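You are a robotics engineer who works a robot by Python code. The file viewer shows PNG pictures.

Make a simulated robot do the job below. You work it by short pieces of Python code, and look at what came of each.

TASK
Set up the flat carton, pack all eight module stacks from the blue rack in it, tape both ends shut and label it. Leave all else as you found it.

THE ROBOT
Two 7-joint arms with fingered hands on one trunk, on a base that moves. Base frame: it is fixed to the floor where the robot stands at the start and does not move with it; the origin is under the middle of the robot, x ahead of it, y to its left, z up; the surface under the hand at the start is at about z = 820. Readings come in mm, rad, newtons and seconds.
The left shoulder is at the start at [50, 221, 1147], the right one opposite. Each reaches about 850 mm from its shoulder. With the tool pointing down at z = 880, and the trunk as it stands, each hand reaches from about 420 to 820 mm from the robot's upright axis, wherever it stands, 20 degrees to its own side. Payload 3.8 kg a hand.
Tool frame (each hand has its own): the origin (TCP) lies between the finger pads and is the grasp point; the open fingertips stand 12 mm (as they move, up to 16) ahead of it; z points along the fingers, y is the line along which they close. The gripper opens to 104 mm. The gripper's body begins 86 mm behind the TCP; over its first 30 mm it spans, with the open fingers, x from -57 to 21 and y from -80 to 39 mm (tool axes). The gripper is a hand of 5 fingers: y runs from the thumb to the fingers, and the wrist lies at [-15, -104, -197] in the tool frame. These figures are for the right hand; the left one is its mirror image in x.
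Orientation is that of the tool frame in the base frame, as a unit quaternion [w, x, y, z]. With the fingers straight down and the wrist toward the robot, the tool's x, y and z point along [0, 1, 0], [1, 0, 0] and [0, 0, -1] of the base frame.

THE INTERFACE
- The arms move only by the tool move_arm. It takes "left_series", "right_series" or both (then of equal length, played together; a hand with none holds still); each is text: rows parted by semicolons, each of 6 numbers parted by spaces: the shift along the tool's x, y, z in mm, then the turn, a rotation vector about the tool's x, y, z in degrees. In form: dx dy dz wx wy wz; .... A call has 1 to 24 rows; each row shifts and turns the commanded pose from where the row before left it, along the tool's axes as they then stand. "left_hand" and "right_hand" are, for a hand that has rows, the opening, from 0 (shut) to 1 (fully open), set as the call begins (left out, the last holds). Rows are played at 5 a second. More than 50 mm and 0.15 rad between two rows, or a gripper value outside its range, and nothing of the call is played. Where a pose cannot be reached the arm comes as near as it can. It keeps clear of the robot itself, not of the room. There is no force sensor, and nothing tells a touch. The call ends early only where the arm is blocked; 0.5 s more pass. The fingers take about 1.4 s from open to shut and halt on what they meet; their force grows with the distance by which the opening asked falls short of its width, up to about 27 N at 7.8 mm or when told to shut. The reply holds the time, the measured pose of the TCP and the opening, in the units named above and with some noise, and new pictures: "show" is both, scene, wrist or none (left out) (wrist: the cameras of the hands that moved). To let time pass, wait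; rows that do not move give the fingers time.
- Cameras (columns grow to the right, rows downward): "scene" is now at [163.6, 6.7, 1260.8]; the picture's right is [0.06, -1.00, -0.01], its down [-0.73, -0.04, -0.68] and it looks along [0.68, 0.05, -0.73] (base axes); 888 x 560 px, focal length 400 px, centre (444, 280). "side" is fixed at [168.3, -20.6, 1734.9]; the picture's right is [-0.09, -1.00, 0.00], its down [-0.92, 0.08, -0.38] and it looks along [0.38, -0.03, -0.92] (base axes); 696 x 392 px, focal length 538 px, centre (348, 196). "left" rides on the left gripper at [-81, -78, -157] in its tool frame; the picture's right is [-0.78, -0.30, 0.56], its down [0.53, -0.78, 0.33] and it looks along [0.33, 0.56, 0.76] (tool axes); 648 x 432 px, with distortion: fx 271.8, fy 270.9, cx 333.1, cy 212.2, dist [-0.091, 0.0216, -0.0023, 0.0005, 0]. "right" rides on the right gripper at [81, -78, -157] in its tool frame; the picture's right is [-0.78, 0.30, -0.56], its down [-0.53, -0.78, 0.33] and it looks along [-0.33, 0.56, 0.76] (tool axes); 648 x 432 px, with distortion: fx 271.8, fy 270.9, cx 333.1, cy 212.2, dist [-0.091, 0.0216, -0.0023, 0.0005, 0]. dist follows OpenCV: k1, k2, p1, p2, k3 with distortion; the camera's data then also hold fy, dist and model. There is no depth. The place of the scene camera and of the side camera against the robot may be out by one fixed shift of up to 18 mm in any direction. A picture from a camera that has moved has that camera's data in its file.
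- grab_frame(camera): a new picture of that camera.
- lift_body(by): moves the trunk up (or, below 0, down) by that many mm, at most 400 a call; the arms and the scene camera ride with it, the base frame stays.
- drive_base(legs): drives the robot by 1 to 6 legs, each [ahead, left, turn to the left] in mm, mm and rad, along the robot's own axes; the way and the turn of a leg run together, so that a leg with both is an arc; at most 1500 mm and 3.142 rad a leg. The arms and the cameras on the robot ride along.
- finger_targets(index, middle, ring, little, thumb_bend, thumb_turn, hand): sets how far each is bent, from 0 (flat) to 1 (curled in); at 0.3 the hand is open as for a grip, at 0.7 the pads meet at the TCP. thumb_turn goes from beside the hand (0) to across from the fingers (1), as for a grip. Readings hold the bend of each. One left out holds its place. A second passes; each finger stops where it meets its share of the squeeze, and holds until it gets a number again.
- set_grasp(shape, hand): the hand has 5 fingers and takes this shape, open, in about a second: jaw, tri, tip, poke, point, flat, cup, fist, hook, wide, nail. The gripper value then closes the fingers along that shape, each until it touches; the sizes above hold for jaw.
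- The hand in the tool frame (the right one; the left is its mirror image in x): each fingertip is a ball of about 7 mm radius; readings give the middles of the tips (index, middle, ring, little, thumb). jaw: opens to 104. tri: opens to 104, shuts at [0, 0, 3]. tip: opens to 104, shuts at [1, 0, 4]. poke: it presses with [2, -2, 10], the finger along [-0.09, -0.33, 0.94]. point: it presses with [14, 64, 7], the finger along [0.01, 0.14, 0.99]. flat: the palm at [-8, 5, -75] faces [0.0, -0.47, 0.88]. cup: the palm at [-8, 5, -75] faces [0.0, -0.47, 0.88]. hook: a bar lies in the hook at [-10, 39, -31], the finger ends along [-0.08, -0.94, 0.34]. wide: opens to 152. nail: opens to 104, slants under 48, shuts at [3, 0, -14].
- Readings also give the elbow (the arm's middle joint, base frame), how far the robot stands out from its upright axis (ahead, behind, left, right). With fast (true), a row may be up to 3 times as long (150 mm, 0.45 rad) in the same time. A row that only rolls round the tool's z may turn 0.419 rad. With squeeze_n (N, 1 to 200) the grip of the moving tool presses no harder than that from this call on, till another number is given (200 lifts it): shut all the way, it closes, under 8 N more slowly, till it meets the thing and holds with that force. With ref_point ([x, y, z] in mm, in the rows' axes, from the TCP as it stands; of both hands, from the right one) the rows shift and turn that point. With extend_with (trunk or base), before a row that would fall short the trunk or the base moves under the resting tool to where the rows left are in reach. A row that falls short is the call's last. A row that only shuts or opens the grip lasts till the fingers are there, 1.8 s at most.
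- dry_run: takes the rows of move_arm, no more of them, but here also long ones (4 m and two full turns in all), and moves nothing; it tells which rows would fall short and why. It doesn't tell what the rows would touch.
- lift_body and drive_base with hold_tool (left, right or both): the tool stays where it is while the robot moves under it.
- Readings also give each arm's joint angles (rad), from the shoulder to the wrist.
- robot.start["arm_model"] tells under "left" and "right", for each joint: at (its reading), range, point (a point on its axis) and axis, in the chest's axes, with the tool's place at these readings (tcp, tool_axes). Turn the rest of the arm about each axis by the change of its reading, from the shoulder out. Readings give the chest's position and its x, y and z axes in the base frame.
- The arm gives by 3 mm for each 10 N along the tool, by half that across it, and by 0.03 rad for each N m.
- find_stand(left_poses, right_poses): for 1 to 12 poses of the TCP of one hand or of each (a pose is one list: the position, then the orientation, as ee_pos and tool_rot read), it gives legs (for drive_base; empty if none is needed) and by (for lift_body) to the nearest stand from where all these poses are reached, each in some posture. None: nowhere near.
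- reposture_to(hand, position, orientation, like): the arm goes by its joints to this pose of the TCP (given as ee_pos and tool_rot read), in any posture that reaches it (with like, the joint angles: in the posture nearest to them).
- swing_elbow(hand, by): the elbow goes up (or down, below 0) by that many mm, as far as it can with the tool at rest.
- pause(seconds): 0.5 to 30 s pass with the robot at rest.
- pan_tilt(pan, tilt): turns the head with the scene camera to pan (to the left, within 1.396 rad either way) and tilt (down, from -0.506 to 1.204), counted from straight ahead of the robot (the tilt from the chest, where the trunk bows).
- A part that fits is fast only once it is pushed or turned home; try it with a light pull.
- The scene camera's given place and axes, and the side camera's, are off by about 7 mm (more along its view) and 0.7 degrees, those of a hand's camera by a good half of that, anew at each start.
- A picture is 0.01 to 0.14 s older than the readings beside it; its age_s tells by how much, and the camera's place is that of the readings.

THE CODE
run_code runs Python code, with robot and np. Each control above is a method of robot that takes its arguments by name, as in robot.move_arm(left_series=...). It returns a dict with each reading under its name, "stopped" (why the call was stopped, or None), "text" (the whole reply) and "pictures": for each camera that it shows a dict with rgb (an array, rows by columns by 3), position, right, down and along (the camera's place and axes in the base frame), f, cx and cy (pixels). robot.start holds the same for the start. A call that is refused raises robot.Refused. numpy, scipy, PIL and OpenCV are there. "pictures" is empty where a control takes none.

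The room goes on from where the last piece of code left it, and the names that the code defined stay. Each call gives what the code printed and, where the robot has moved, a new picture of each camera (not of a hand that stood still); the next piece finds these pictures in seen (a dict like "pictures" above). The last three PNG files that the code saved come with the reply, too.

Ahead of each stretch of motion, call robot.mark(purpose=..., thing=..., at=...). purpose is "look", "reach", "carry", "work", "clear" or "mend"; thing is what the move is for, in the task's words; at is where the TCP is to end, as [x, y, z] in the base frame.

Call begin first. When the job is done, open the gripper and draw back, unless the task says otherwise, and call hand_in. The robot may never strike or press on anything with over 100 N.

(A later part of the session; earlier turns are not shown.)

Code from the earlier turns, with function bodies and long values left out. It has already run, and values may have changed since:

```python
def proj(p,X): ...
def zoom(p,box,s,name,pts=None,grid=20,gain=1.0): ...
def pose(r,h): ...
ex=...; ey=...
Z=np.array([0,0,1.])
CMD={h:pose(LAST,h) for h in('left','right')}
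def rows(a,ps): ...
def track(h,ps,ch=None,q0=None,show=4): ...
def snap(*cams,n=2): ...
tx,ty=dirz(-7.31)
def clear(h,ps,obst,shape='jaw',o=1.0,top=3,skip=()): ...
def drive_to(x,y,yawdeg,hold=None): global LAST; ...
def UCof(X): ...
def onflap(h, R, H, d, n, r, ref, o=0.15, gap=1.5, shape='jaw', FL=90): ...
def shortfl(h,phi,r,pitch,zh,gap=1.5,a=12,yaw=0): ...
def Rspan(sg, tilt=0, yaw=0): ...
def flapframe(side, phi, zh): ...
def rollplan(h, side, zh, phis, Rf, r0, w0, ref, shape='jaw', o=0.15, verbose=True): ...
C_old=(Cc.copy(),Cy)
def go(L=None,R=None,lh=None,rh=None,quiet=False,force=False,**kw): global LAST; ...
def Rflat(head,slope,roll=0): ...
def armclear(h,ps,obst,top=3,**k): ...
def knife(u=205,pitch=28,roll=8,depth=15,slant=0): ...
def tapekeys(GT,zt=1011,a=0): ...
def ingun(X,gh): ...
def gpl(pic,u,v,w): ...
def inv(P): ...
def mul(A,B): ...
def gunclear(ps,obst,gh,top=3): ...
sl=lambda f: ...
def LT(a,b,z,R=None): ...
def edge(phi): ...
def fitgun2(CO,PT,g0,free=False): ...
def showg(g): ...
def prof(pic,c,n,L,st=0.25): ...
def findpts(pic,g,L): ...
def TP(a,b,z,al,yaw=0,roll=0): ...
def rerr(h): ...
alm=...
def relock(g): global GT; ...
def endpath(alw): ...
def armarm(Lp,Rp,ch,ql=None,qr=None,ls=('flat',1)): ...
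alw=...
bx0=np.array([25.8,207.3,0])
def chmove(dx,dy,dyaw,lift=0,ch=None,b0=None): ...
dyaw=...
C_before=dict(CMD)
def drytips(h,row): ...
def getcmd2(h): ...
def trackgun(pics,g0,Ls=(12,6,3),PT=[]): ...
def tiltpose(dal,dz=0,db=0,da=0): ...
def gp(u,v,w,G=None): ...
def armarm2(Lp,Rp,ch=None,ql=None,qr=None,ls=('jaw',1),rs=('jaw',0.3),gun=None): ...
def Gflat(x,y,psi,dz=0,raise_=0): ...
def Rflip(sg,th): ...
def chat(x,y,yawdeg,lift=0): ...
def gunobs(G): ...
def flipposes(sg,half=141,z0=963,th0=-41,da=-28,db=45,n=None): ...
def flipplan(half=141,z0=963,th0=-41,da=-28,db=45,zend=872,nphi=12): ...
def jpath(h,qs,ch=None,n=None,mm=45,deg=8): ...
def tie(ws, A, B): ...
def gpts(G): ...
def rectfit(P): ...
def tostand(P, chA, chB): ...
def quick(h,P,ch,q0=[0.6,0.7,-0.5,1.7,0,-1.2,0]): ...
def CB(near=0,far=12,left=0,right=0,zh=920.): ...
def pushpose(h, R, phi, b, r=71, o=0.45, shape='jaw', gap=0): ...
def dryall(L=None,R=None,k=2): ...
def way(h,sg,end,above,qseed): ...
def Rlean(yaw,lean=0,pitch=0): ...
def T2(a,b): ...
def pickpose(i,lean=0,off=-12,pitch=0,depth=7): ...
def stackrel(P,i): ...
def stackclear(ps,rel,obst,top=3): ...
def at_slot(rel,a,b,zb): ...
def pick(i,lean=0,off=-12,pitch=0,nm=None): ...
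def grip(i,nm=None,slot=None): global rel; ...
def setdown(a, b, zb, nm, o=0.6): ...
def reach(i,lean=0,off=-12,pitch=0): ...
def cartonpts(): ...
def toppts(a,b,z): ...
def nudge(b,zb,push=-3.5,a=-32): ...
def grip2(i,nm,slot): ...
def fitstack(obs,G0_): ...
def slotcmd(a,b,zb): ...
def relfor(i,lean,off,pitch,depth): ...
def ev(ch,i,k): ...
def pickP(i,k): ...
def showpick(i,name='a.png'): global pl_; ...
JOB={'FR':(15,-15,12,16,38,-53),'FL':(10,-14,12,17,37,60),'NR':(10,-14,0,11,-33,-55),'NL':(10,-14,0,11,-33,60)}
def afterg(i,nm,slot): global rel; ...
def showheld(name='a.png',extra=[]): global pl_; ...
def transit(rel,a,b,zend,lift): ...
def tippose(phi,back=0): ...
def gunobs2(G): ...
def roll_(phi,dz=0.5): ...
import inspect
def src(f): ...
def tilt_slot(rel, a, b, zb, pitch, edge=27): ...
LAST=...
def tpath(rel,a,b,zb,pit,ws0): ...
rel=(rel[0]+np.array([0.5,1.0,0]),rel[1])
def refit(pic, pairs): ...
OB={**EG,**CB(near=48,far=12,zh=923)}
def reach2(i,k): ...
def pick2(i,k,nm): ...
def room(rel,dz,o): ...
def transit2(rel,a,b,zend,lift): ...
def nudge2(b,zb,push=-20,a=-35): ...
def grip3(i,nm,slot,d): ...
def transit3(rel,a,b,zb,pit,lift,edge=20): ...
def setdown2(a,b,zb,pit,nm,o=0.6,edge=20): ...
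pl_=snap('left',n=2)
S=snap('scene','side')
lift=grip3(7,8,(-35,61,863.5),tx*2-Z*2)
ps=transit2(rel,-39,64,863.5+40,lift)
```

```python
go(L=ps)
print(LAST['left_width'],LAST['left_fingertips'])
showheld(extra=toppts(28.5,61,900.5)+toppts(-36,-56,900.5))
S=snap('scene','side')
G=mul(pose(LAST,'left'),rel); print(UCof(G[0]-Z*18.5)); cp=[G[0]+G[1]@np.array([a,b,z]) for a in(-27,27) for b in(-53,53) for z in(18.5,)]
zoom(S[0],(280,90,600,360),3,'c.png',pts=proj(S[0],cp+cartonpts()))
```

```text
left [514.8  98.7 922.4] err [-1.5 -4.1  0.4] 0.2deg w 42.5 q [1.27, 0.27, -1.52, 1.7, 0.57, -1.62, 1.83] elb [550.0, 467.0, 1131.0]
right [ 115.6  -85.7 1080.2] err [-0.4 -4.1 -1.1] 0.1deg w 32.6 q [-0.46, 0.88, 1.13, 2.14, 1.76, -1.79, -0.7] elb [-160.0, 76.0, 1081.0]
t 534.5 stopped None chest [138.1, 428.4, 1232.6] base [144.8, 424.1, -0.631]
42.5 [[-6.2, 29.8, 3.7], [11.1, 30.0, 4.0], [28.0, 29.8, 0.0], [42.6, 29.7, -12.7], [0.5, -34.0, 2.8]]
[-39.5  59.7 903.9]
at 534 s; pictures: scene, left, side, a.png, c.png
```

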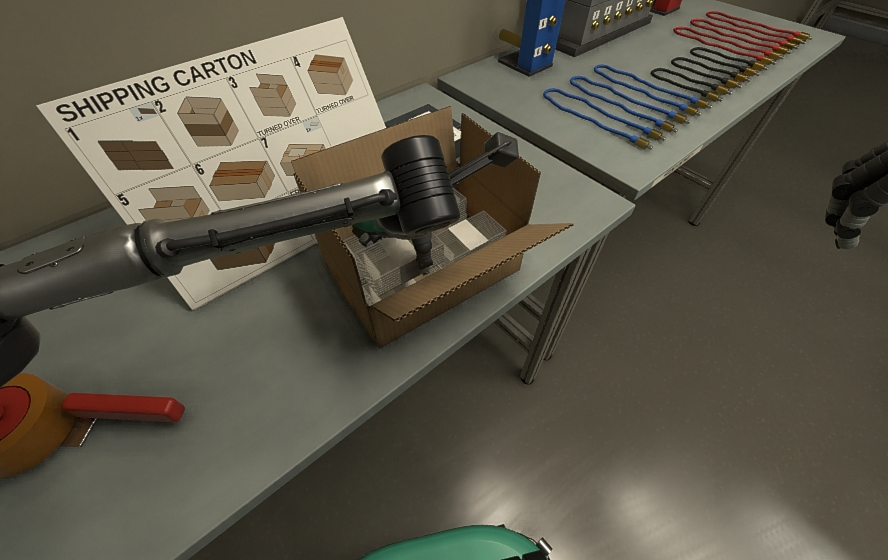

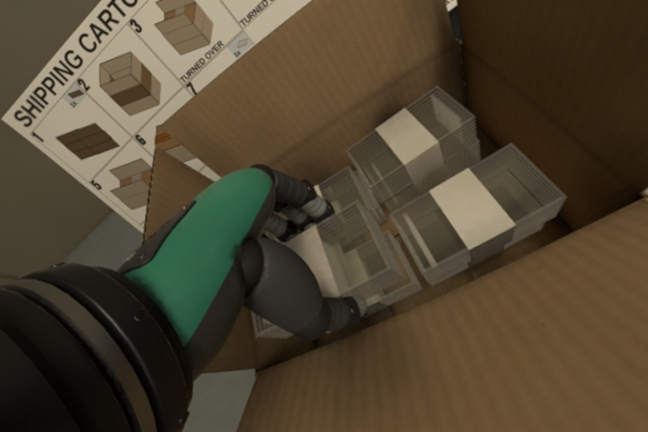

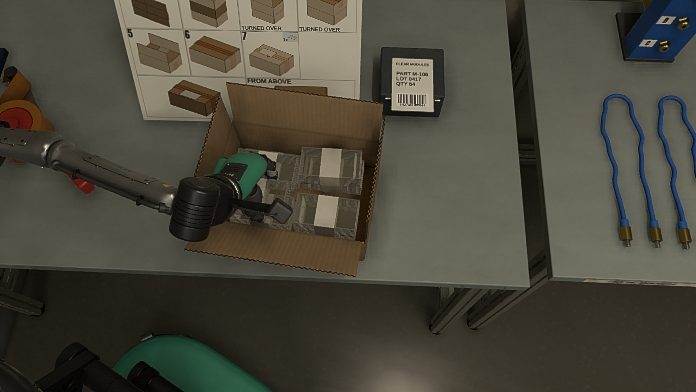

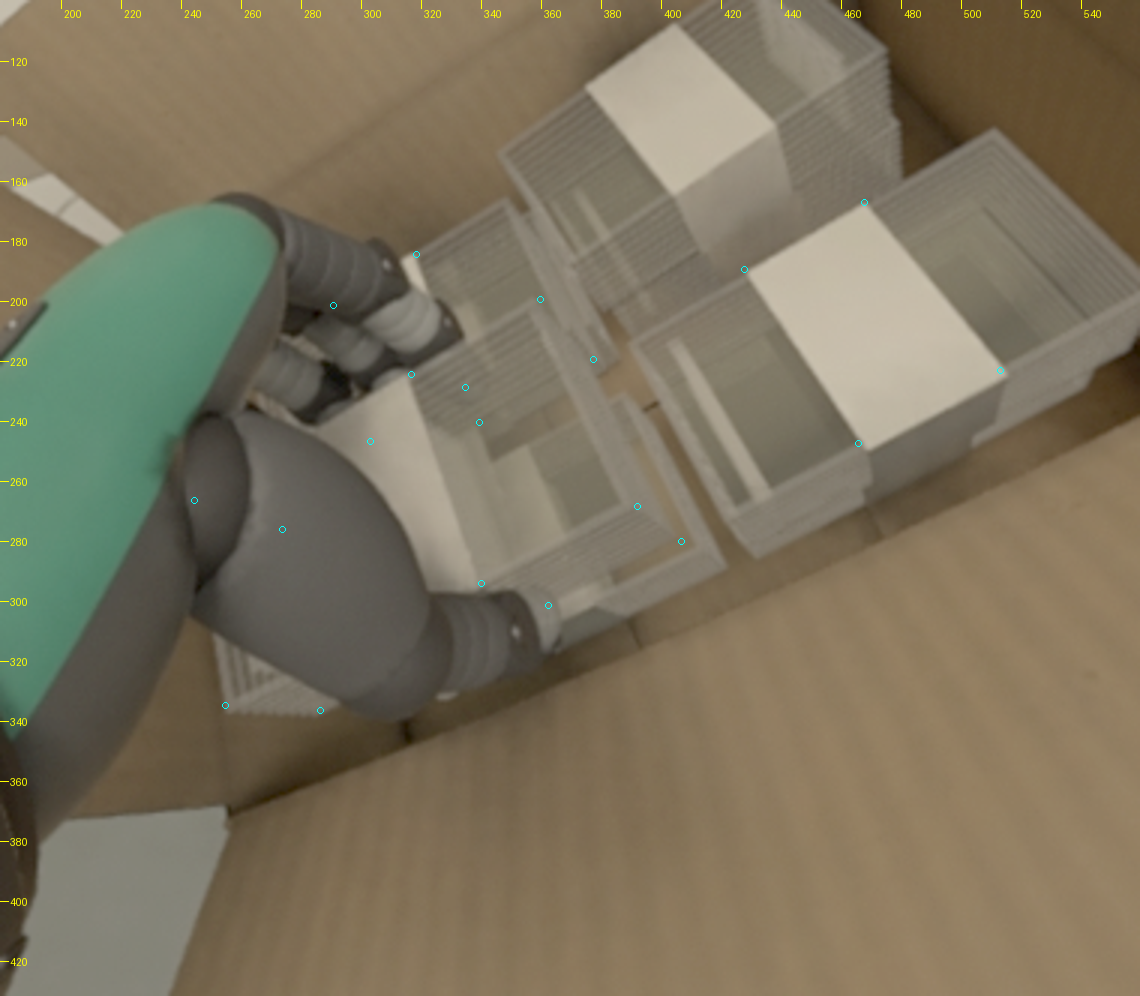

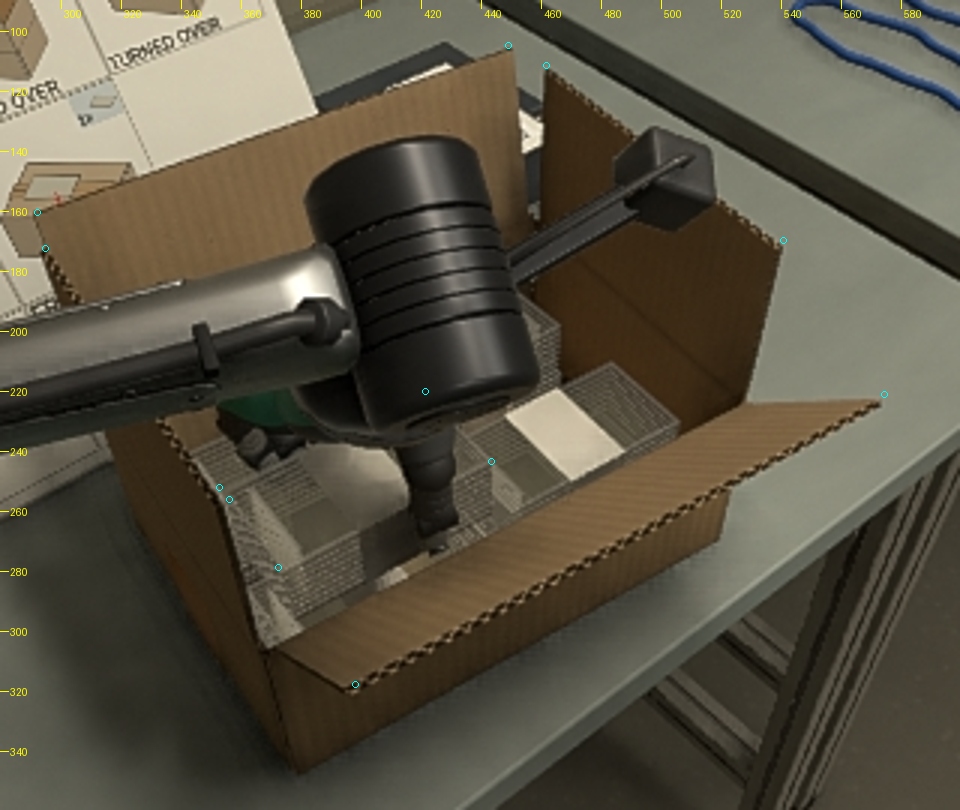

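```python
e=pose(LAST,'left')[0]-CMD['left'][0]
ps=[at_slot(rel,x,60.5,863.5+dz) for x,dz in((-40,32),(-41,25),(-36,24),(-30,21),(-24,19),(-20,19),(-20,19),(-29,17),(-36,9))]
robot.mark(purpose='carry',thing='module stack 8 into the carton',at=[float(x) for x in at_slot(rel,-36,60,863.5)[0]])
go(L=[(p-e,R) for p,R in ps],quiet=True)
print(LAST['left_width'],LAST['left_fingertips'])
showheld(extra=toppts(50,61,900.5)+toppts(-36,-56,900.5))
S=snap('scene','side')
G=mul(pose(LAST,'left'),rel); print(UCof(G[0]-Z*18.5)); cp=[G[0]+G[1]@np.array([a,b,z]) for a in(-27,27) for b in(-53,53) for z in(18.5,)]
zoom(S[1],(170,70,400,290),4,'b.png',pts=proj(S[1],cartonpts()+toppts(50,61,900.5)))
```

```text
42.1 [[-6.2, 29.8, 3.7], [11.1, 30.0, 4.0], [28.0, 29.8, 0.0], [42.6, 29.7, -12.7], [0.5, -34.0, 2.8]]
[-37.2  61.3 874. ]
at 538 s; pictures: scene, left, side, a.png, b.png
```

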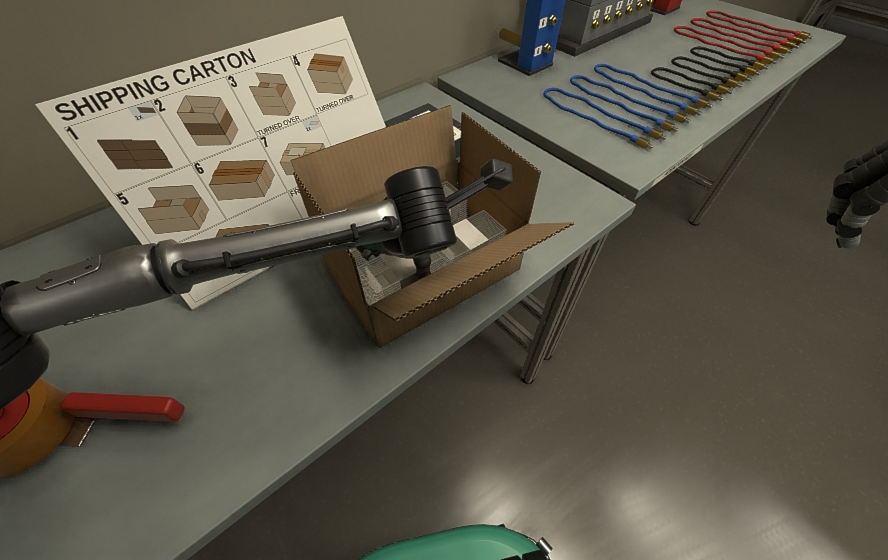

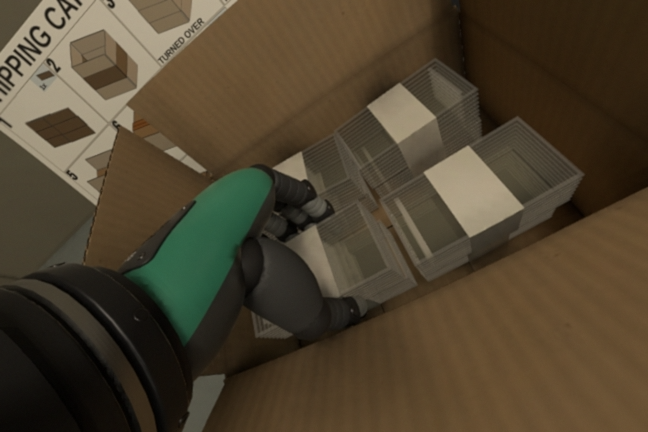

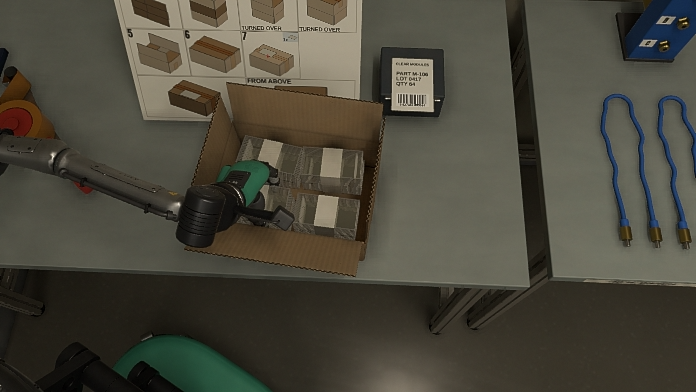

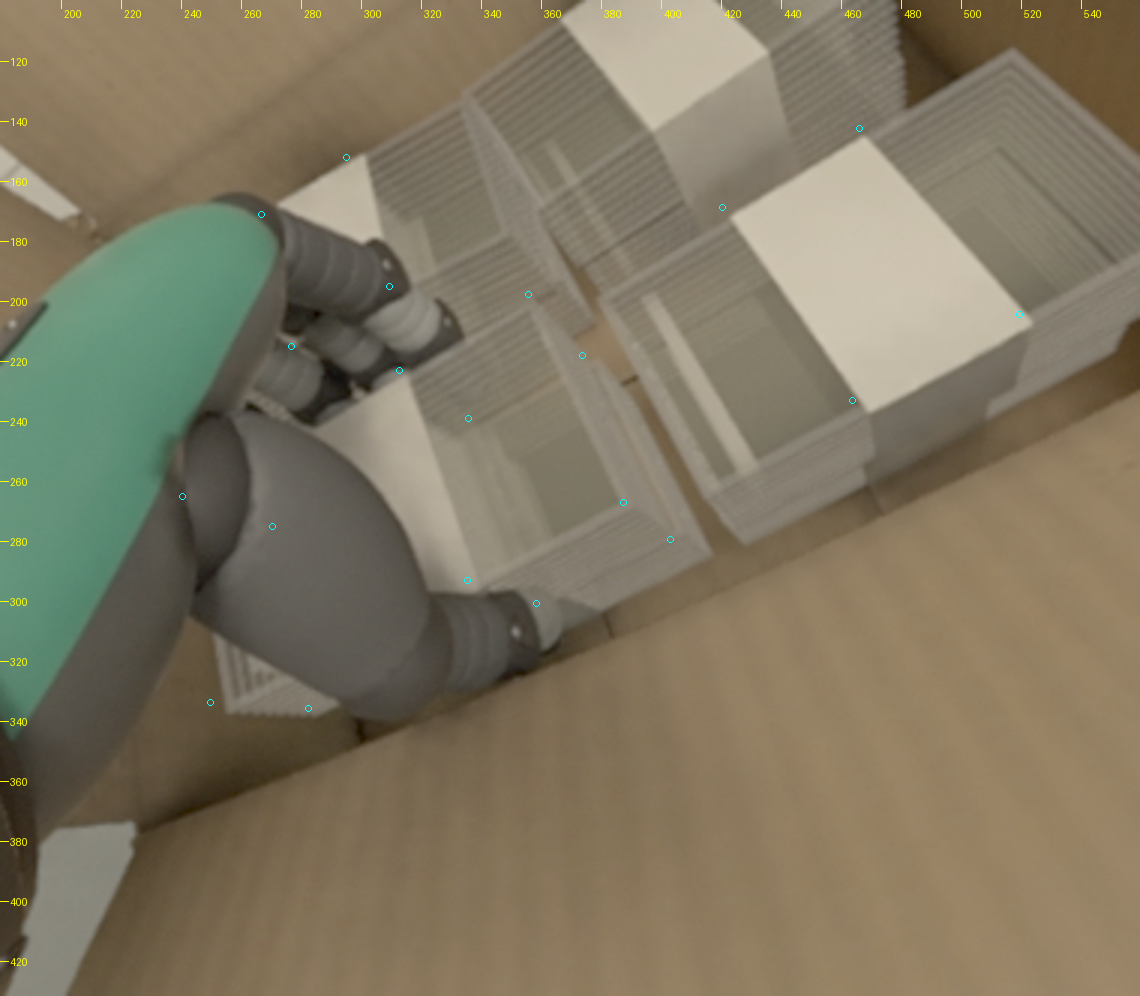

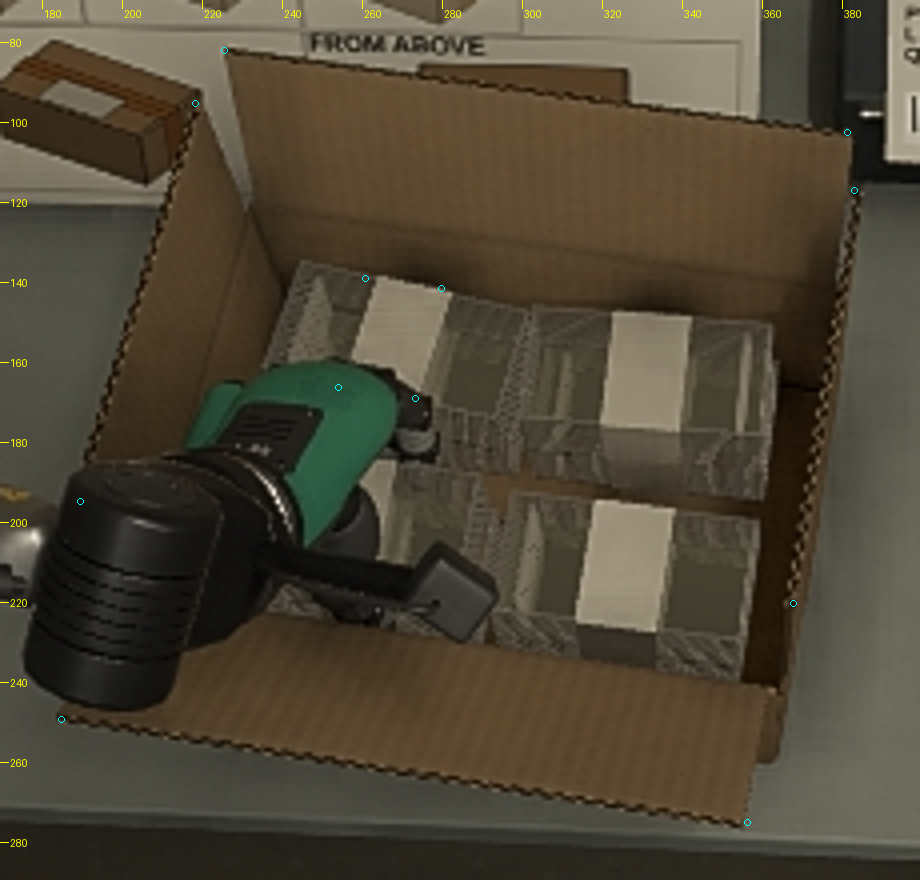

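```python
setdown(-36,60,863.5,8,o=0.56)
pl_=snap('left',n=2); zoom(pl_,(180,130,560,432),3,'a.png',gain=1.8)
S=snap('scene','side'); zoom(S[0],(280,90,600,360),3,'c.png',pts=proj(S[0],cartonpts()))
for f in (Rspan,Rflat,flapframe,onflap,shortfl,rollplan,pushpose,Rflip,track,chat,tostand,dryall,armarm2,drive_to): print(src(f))
```

```text
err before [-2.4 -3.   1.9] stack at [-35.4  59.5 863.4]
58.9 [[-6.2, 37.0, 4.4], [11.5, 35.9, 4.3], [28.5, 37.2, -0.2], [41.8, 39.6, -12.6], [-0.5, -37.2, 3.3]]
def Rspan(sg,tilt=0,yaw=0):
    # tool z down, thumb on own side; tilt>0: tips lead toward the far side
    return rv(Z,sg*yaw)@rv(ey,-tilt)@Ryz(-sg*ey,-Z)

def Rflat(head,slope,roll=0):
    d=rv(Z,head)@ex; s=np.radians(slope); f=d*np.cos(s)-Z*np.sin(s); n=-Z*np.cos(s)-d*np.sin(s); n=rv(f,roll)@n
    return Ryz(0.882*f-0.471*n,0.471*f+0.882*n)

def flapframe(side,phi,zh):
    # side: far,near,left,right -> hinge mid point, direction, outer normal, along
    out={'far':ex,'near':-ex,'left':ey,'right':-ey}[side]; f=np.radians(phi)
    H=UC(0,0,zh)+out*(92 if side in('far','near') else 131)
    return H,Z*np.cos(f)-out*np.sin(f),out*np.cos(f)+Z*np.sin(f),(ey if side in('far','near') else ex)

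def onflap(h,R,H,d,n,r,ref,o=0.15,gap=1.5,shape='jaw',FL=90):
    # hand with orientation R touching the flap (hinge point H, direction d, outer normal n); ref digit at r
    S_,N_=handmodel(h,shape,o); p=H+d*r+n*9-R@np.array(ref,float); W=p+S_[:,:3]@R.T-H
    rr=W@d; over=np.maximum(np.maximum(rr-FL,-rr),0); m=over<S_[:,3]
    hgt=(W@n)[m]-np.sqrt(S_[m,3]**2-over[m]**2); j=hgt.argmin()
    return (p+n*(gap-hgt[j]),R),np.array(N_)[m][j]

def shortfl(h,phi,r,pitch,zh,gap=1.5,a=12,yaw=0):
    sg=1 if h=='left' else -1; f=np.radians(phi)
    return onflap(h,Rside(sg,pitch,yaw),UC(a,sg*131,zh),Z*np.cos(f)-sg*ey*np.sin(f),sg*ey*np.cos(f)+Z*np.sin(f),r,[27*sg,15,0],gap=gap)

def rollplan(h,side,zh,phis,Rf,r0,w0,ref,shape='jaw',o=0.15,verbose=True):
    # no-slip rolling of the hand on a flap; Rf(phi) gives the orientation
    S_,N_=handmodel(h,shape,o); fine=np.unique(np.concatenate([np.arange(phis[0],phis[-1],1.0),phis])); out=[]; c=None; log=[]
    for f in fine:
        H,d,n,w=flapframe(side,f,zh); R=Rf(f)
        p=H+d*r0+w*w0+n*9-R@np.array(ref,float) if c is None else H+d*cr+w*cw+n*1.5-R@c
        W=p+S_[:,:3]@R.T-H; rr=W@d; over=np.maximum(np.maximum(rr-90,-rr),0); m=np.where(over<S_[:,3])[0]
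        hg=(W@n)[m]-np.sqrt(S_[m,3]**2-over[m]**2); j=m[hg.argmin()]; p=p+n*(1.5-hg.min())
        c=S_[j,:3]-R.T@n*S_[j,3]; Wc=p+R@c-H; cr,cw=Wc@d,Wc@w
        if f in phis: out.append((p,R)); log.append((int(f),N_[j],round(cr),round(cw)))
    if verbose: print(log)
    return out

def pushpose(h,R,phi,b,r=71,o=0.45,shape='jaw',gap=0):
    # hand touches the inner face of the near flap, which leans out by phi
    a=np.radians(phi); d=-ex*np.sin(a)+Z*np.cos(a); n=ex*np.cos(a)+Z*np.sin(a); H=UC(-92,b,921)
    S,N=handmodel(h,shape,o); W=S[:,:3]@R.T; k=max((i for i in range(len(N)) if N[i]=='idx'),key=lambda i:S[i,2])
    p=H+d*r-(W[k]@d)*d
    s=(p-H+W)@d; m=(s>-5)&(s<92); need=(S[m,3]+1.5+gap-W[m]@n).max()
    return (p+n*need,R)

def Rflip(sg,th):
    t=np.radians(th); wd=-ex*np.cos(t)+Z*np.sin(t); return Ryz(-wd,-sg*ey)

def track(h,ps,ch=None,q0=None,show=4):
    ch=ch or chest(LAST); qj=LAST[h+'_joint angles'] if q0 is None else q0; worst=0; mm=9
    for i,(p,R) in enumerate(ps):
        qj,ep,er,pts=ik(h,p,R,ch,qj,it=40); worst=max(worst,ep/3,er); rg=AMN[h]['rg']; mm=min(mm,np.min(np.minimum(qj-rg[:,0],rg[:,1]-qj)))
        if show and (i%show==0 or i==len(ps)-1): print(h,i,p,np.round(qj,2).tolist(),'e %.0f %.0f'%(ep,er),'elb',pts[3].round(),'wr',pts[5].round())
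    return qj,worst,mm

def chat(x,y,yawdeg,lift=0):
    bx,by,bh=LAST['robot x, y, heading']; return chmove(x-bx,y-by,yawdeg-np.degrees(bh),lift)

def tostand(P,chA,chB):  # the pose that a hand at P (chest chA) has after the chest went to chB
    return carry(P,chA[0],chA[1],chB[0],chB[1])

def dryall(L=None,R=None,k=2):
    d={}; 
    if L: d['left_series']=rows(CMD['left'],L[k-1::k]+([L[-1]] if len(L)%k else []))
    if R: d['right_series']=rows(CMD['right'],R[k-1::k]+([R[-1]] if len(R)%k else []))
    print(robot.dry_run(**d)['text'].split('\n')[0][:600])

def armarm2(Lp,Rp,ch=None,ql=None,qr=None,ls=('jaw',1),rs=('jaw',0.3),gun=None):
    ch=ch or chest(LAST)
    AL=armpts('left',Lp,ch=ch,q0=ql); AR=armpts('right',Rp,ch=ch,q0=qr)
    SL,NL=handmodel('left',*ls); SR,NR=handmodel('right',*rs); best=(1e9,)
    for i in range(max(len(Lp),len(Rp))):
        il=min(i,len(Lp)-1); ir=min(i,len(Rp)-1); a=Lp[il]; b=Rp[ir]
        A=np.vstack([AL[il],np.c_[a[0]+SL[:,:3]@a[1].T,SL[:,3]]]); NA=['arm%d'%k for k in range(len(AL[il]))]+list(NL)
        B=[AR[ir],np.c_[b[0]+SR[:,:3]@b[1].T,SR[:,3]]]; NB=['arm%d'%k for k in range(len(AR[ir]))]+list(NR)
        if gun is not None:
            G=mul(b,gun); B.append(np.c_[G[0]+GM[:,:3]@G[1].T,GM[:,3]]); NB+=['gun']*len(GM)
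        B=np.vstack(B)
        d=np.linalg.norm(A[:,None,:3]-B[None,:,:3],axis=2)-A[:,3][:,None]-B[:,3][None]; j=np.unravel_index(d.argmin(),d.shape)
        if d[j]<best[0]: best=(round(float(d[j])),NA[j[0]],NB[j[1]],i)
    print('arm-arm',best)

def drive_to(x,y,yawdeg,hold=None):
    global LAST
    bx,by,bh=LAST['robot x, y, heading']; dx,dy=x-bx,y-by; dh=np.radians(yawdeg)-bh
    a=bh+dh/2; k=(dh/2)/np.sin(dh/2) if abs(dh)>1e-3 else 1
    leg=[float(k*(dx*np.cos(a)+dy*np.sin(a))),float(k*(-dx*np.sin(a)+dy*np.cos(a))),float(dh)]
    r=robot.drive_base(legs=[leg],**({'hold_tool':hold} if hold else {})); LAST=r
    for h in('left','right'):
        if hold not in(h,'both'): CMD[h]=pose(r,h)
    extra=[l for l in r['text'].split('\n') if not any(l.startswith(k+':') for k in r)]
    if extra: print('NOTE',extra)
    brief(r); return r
at 541 s; pictures: scene, left, side, a.png, c.png
```

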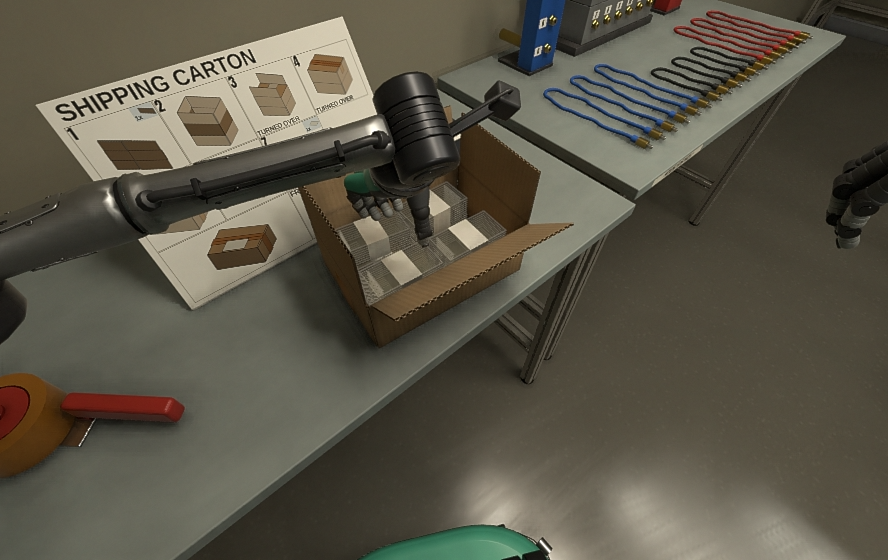

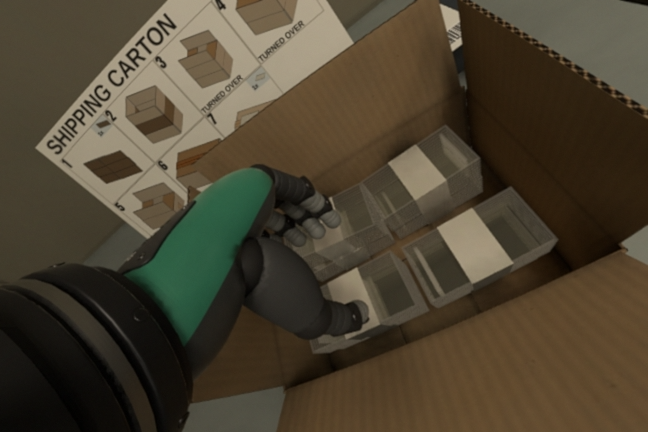

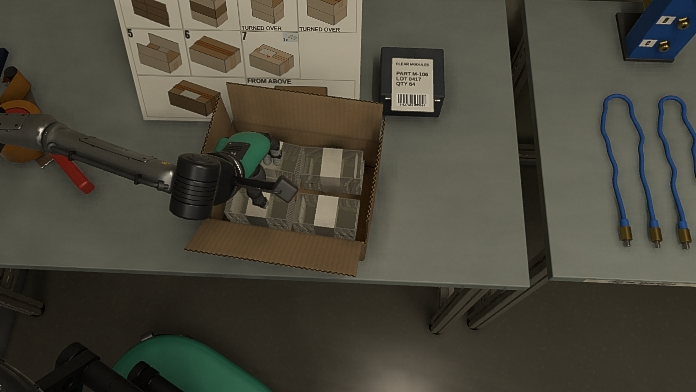

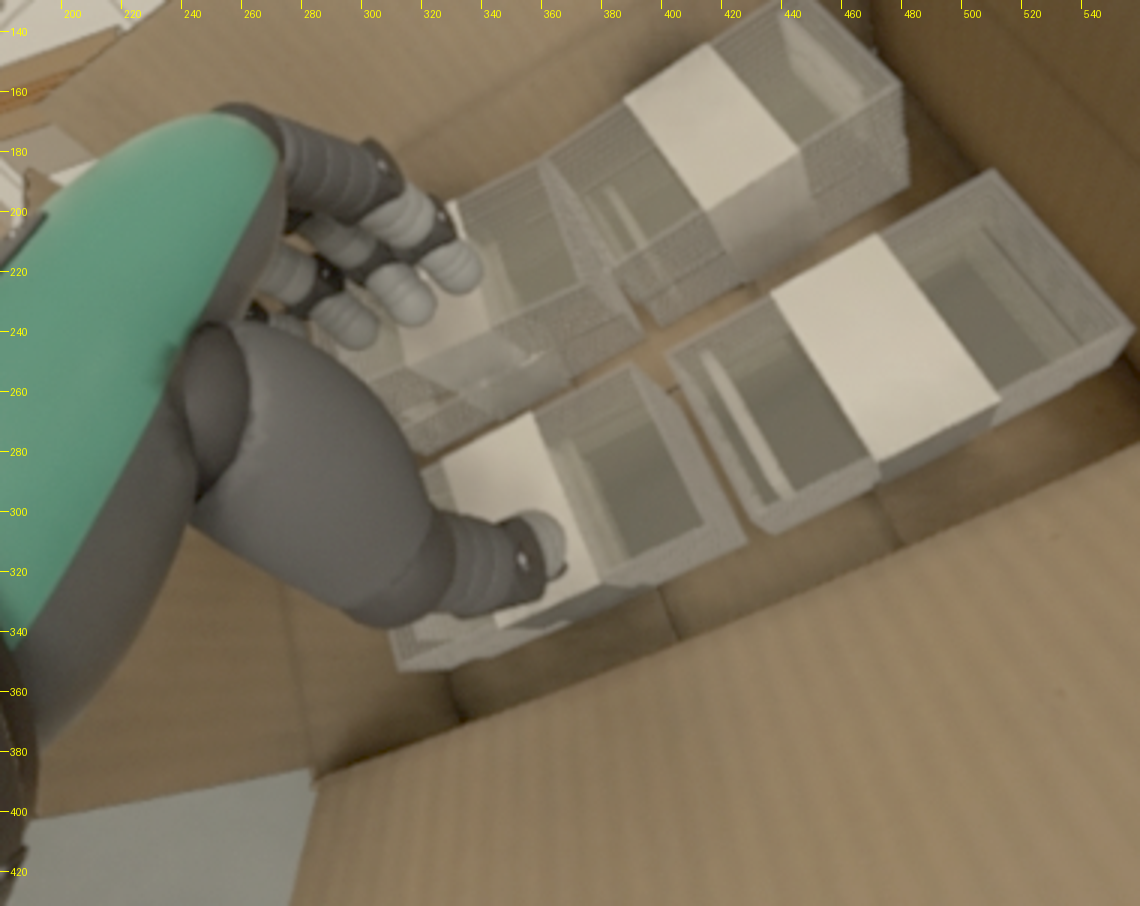

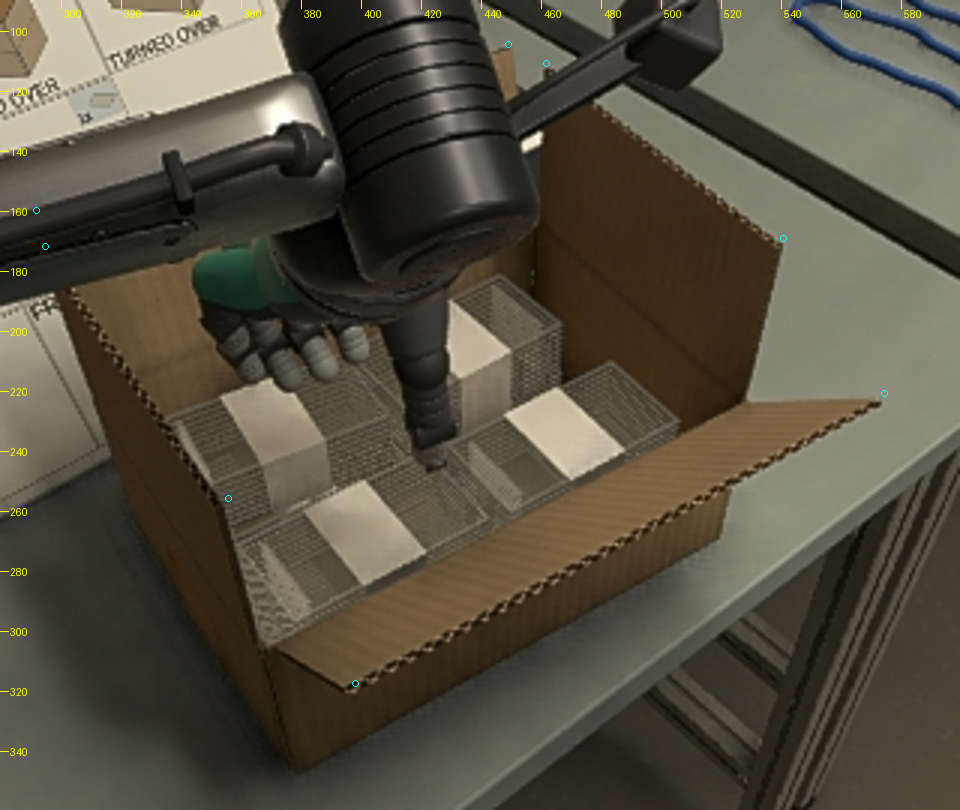

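```python
def desc(P): return 'p=%s y=%s z=%s'%(np.round(P[0]).tolist(),np.round(P[1][:,1],2).tolist(),np.round(P[1][:,2],2).tolist())
def ispose(x): return isinstance(x,tuple) and len(x)==2 and getattr(x[0],'shape',None)==(3,) and getattr(x[1],'shape',None)==(3,3)
names=list(globals()); i0=names.index('Cc'); i1=names.index('Gpark')
for k in names[i0:i1+1]:
    v=globals()[k]
    if ispose(v): print(k,desc(v))
    elif isinstance(v,list) and v and ispose(v[0]): print(k,len(v),desc(v[0]),'...',desc(v[-1]))
print(C_old,C_before,bx0,dyaw,alw,alm)
import linecache
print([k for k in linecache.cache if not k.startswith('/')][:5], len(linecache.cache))
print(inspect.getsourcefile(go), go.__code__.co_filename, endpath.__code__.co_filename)
```

```text
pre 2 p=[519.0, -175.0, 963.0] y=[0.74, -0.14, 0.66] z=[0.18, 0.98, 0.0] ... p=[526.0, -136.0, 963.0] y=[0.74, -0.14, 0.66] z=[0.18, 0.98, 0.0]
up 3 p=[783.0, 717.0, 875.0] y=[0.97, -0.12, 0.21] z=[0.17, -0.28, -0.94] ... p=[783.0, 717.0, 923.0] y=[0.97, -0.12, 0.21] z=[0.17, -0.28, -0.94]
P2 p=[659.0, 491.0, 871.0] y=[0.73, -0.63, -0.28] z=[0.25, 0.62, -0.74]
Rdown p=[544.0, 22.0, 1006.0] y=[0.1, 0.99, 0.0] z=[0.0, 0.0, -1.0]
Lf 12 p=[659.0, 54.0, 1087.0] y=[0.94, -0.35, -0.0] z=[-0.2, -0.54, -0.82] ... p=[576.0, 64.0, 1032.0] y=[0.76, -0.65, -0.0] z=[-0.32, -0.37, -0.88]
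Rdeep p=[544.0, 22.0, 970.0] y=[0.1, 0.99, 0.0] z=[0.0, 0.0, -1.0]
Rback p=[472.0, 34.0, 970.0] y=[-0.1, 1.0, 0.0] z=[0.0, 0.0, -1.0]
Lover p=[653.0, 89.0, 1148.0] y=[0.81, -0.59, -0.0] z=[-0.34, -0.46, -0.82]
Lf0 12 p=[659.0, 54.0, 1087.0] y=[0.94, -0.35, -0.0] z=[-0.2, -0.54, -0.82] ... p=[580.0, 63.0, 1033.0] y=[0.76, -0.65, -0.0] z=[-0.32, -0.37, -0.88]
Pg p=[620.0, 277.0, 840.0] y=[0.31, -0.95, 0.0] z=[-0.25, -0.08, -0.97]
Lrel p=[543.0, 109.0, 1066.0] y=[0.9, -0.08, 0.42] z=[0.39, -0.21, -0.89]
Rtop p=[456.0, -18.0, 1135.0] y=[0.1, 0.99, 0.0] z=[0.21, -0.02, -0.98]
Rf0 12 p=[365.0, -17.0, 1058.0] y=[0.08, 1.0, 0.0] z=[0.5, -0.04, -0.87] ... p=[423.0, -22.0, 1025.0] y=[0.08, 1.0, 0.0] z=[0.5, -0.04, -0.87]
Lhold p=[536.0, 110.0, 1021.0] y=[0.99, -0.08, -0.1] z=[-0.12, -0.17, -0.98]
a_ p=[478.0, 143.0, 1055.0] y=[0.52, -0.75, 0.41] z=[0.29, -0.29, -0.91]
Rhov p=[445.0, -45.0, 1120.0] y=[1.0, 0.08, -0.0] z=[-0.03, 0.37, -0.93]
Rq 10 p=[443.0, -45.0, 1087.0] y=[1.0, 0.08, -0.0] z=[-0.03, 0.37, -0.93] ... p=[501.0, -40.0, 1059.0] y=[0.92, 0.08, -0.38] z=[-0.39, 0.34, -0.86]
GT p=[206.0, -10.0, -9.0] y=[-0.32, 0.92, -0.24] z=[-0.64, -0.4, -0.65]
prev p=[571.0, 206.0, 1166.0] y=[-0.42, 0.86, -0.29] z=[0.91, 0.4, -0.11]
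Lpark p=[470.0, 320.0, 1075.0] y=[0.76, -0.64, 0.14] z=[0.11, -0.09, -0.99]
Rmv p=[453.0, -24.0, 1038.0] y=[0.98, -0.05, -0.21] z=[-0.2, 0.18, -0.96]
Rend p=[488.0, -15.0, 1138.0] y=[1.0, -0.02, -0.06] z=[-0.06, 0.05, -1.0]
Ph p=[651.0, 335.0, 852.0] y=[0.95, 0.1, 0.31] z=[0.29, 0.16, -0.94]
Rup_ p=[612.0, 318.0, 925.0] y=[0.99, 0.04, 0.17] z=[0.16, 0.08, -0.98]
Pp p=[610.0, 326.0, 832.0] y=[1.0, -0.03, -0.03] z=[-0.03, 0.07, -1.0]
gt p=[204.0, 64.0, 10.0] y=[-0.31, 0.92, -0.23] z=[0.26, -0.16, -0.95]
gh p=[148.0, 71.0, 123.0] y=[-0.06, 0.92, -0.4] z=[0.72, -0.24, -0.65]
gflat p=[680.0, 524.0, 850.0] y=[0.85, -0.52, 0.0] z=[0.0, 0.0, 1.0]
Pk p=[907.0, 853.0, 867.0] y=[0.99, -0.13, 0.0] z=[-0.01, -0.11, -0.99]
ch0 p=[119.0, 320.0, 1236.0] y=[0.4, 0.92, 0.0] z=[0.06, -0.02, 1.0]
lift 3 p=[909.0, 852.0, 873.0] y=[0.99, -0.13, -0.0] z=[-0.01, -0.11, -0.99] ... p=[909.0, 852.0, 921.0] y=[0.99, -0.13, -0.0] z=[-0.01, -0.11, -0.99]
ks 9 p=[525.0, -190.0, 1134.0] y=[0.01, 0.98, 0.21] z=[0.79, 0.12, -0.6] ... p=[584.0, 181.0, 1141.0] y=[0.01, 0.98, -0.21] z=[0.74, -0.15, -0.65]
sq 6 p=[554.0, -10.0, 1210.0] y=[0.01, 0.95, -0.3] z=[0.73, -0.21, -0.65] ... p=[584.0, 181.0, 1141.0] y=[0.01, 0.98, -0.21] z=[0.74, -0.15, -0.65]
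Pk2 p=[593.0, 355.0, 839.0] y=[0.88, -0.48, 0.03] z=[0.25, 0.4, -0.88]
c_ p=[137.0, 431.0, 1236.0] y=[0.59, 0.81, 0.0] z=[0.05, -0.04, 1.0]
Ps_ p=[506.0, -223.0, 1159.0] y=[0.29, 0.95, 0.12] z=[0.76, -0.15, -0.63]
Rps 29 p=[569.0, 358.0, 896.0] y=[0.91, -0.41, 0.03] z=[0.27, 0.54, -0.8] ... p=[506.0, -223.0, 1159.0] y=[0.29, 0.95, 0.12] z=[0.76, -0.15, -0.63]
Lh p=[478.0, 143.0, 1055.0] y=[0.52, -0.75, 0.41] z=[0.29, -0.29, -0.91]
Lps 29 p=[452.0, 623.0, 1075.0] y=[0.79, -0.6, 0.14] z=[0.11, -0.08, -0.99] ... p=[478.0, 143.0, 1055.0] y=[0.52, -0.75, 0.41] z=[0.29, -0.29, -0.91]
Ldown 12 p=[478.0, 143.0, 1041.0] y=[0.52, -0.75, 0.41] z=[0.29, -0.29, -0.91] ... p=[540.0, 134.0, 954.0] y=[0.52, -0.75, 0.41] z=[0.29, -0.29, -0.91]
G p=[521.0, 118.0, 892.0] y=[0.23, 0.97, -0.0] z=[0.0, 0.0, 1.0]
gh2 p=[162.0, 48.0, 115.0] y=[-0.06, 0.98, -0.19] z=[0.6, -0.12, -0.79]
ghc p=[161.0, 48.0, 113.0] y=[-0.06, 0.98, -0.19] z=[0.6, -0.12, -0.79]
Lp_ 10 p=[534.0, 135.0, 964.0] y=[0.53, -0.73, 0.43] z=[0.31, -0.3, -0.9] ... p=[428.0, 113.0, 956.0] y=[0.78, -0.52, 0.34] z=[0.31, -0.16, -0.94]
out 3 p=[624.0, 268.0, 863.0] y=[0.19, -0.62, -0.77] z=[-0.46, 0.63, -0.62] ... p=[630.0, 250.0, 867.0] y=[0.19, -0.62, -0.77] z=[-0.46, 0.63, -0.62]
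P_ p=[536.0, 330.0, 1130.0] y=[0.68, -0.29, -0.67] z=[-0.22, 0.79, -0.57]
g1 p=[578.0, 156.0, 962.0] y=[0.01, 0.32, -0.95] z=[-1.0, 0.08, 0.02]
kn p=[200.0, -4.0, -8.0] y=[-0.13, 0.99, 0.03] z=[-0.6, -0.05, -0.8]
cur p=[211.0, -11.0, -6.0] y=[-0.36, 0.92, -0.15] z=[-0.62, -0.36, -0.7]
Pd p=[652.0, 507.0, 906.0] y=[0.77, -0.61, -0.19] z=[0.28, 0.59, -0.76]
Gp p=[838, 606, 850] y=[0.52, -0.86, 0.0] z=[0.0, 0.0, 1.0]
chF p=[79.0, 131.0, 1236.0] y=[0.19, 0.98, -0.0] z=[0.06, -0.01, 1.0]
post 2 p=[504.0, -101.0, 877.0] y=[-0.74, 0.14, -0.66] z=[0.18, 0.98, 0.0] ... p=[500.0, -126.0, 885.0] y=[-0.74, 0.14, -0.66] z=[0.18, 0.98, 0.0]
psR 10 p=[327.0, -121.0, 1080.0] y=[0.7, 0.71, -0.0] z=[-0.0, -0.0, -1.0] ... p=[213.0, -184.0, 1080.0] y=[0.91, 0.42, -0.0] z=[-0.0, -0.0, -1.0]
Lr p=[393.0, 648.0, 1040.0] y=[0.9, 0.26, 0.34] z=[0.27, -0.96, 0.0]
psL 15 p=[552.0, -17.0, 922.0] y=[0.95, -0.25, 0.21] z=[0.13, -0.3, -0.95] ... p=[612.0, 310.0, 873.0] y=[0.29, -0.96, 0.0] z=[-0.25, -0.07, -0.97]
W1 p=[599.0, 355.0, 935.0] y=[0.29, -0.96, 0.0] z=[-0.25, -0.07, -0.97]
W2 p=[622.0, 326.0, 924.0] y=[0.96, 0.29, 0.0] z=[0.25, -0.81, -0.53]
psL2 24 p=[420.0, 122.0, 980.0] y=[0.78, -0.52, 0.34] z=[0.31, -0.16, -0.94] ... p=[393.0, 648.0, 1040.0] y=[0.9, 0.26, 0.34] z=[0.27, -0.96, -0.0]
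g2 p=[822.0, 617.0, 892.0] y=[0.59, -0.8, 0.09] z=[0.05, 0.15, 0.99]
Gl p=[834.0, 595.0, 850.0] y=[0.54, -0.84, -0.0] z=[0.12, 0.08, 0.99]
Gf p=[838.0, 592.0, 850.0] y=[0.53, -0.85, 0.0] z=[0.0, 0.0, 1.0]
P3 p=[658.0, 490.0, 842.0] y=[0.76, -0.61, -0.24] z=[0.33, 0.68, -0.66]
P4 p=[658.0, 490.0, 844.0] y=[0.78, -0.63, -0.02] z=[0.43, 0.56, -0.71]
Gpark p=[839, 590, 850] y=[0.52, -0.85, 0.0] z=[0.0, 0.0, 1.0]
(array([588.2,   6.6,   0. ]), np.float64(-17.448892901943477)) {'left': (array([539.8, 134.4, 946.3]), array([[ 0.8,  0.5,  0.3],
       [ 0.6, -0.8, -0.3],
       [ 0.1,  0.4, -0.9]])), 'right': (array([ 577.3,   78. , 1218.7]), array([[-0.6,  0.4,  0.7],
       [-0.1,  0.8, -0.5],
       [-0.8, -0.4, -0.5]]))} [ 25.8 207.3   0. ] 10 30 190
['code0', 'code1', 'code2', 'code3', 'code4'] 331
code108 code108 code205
at 541 s; pictures: none, as the robot has not moved
```

```python
import re as _re
CODES={int(k[4:]):''.join(v[2]) for k,v in linecache.cache.items() if k.startswith('code') and k[4:].isdigit()}
print(min(CODES),max(CODES))
for n in sorted(CODES):
    if 40<n<190:
        m=_re.findall(r"robot\.mark\(purpose='(\w+)',thing='([^']*)'",CODES[n]); mv=bool(_re.search(r'(?<!def )\b(go\(|drive_to\(|finger_targets\(|set_grasp\(|lift_body\(|repost\()',CODES[n]))
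        if mv: print(n,len(CODES[n]),m)
```

```text
0 330
42 403 []
46 642 []
49 513 []
50 666 []
57 1176 []
61 340 []
64 188 []
68 438 [('work', 'flat carton')]
70 409 [('work', 'flat carton')]
73 383 [('work', 'flat carton')]
75 375 [('work', 'flat carton')]
78 367 [('work', 'flat carton'), ('clear', 'flat carton')]
79 164 [('clear', 'flat carton')]
82 698 [('work', 'flat carton')]
83 460 [('work', 'flat carton')]
85 176 [('work', 'flat carton')]
86 149 [('carry', 'flat carton')]
89 264 [('clear', 'flat carton')]
92 687 [('work', 'carton short flaps')]
97 458 [('work', 'carton short flaps')]
98 617 []
99 195 [('work', 'carton near long flap')]
104 159 [('mend', 'carton')]
106 494 [('work', 'carton far long flap')]
109 360 []
111 426 [('mend', 'carton far long flap')]
114 740 [('reach', 'carton far long flap'), ('work', 'carton far long flap')]
117 756 [('clear', 'carton short flaps'), ('work', 'carton far long flap')]
119 530 []
120 202 [('work', 'carton near long flap')]
122 792 [('mend', 'carton near long flap')]
123 640 [('reach', 'carton near long flap'), ('work', 'carton near long flap')]
126 467 [('work', 'carton near long flap')]
127 900 []
130 319 [('mend', 'carton')]
131 357 [('clear', 'carton'), ('reach', 'tape gun')]
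132 455 []
135 1019 [('reach', 'tape gun')]
137 353 []
138 393 [('mend', 'tape gun')]
141 291 [('reach', 'tape gun')]
143 343 [('reach', 'tape gun')]
144 337 []
146 417 []
151 386 [('reach', 'tape gun')]
152 325 []
154 578 []
155 290 []
159 547 [('mend', 'tape gun')]
161 1162 []
162 615 [('reach', 'tape gun'), ('carry', 'tape gun')]
163 617 [('mend', 'tape gun')]
166 657 [('mend', 'tape gun')]
167 382 [('reach', 'tape gun')]
169 317 []
170 272 []
171 632 [('carry', 'tape gun')]
180 340 [('carry', 'tape gun')]
181 297 []
182 502 [('work', 'carton long flaps')]
184 616 [('work', 'tape on the carton bottom')]
185 455 []
188 424 [('mend', 'tape on the carton bottom')]
at 541 s; pictures: none, as the robot has not moved
```

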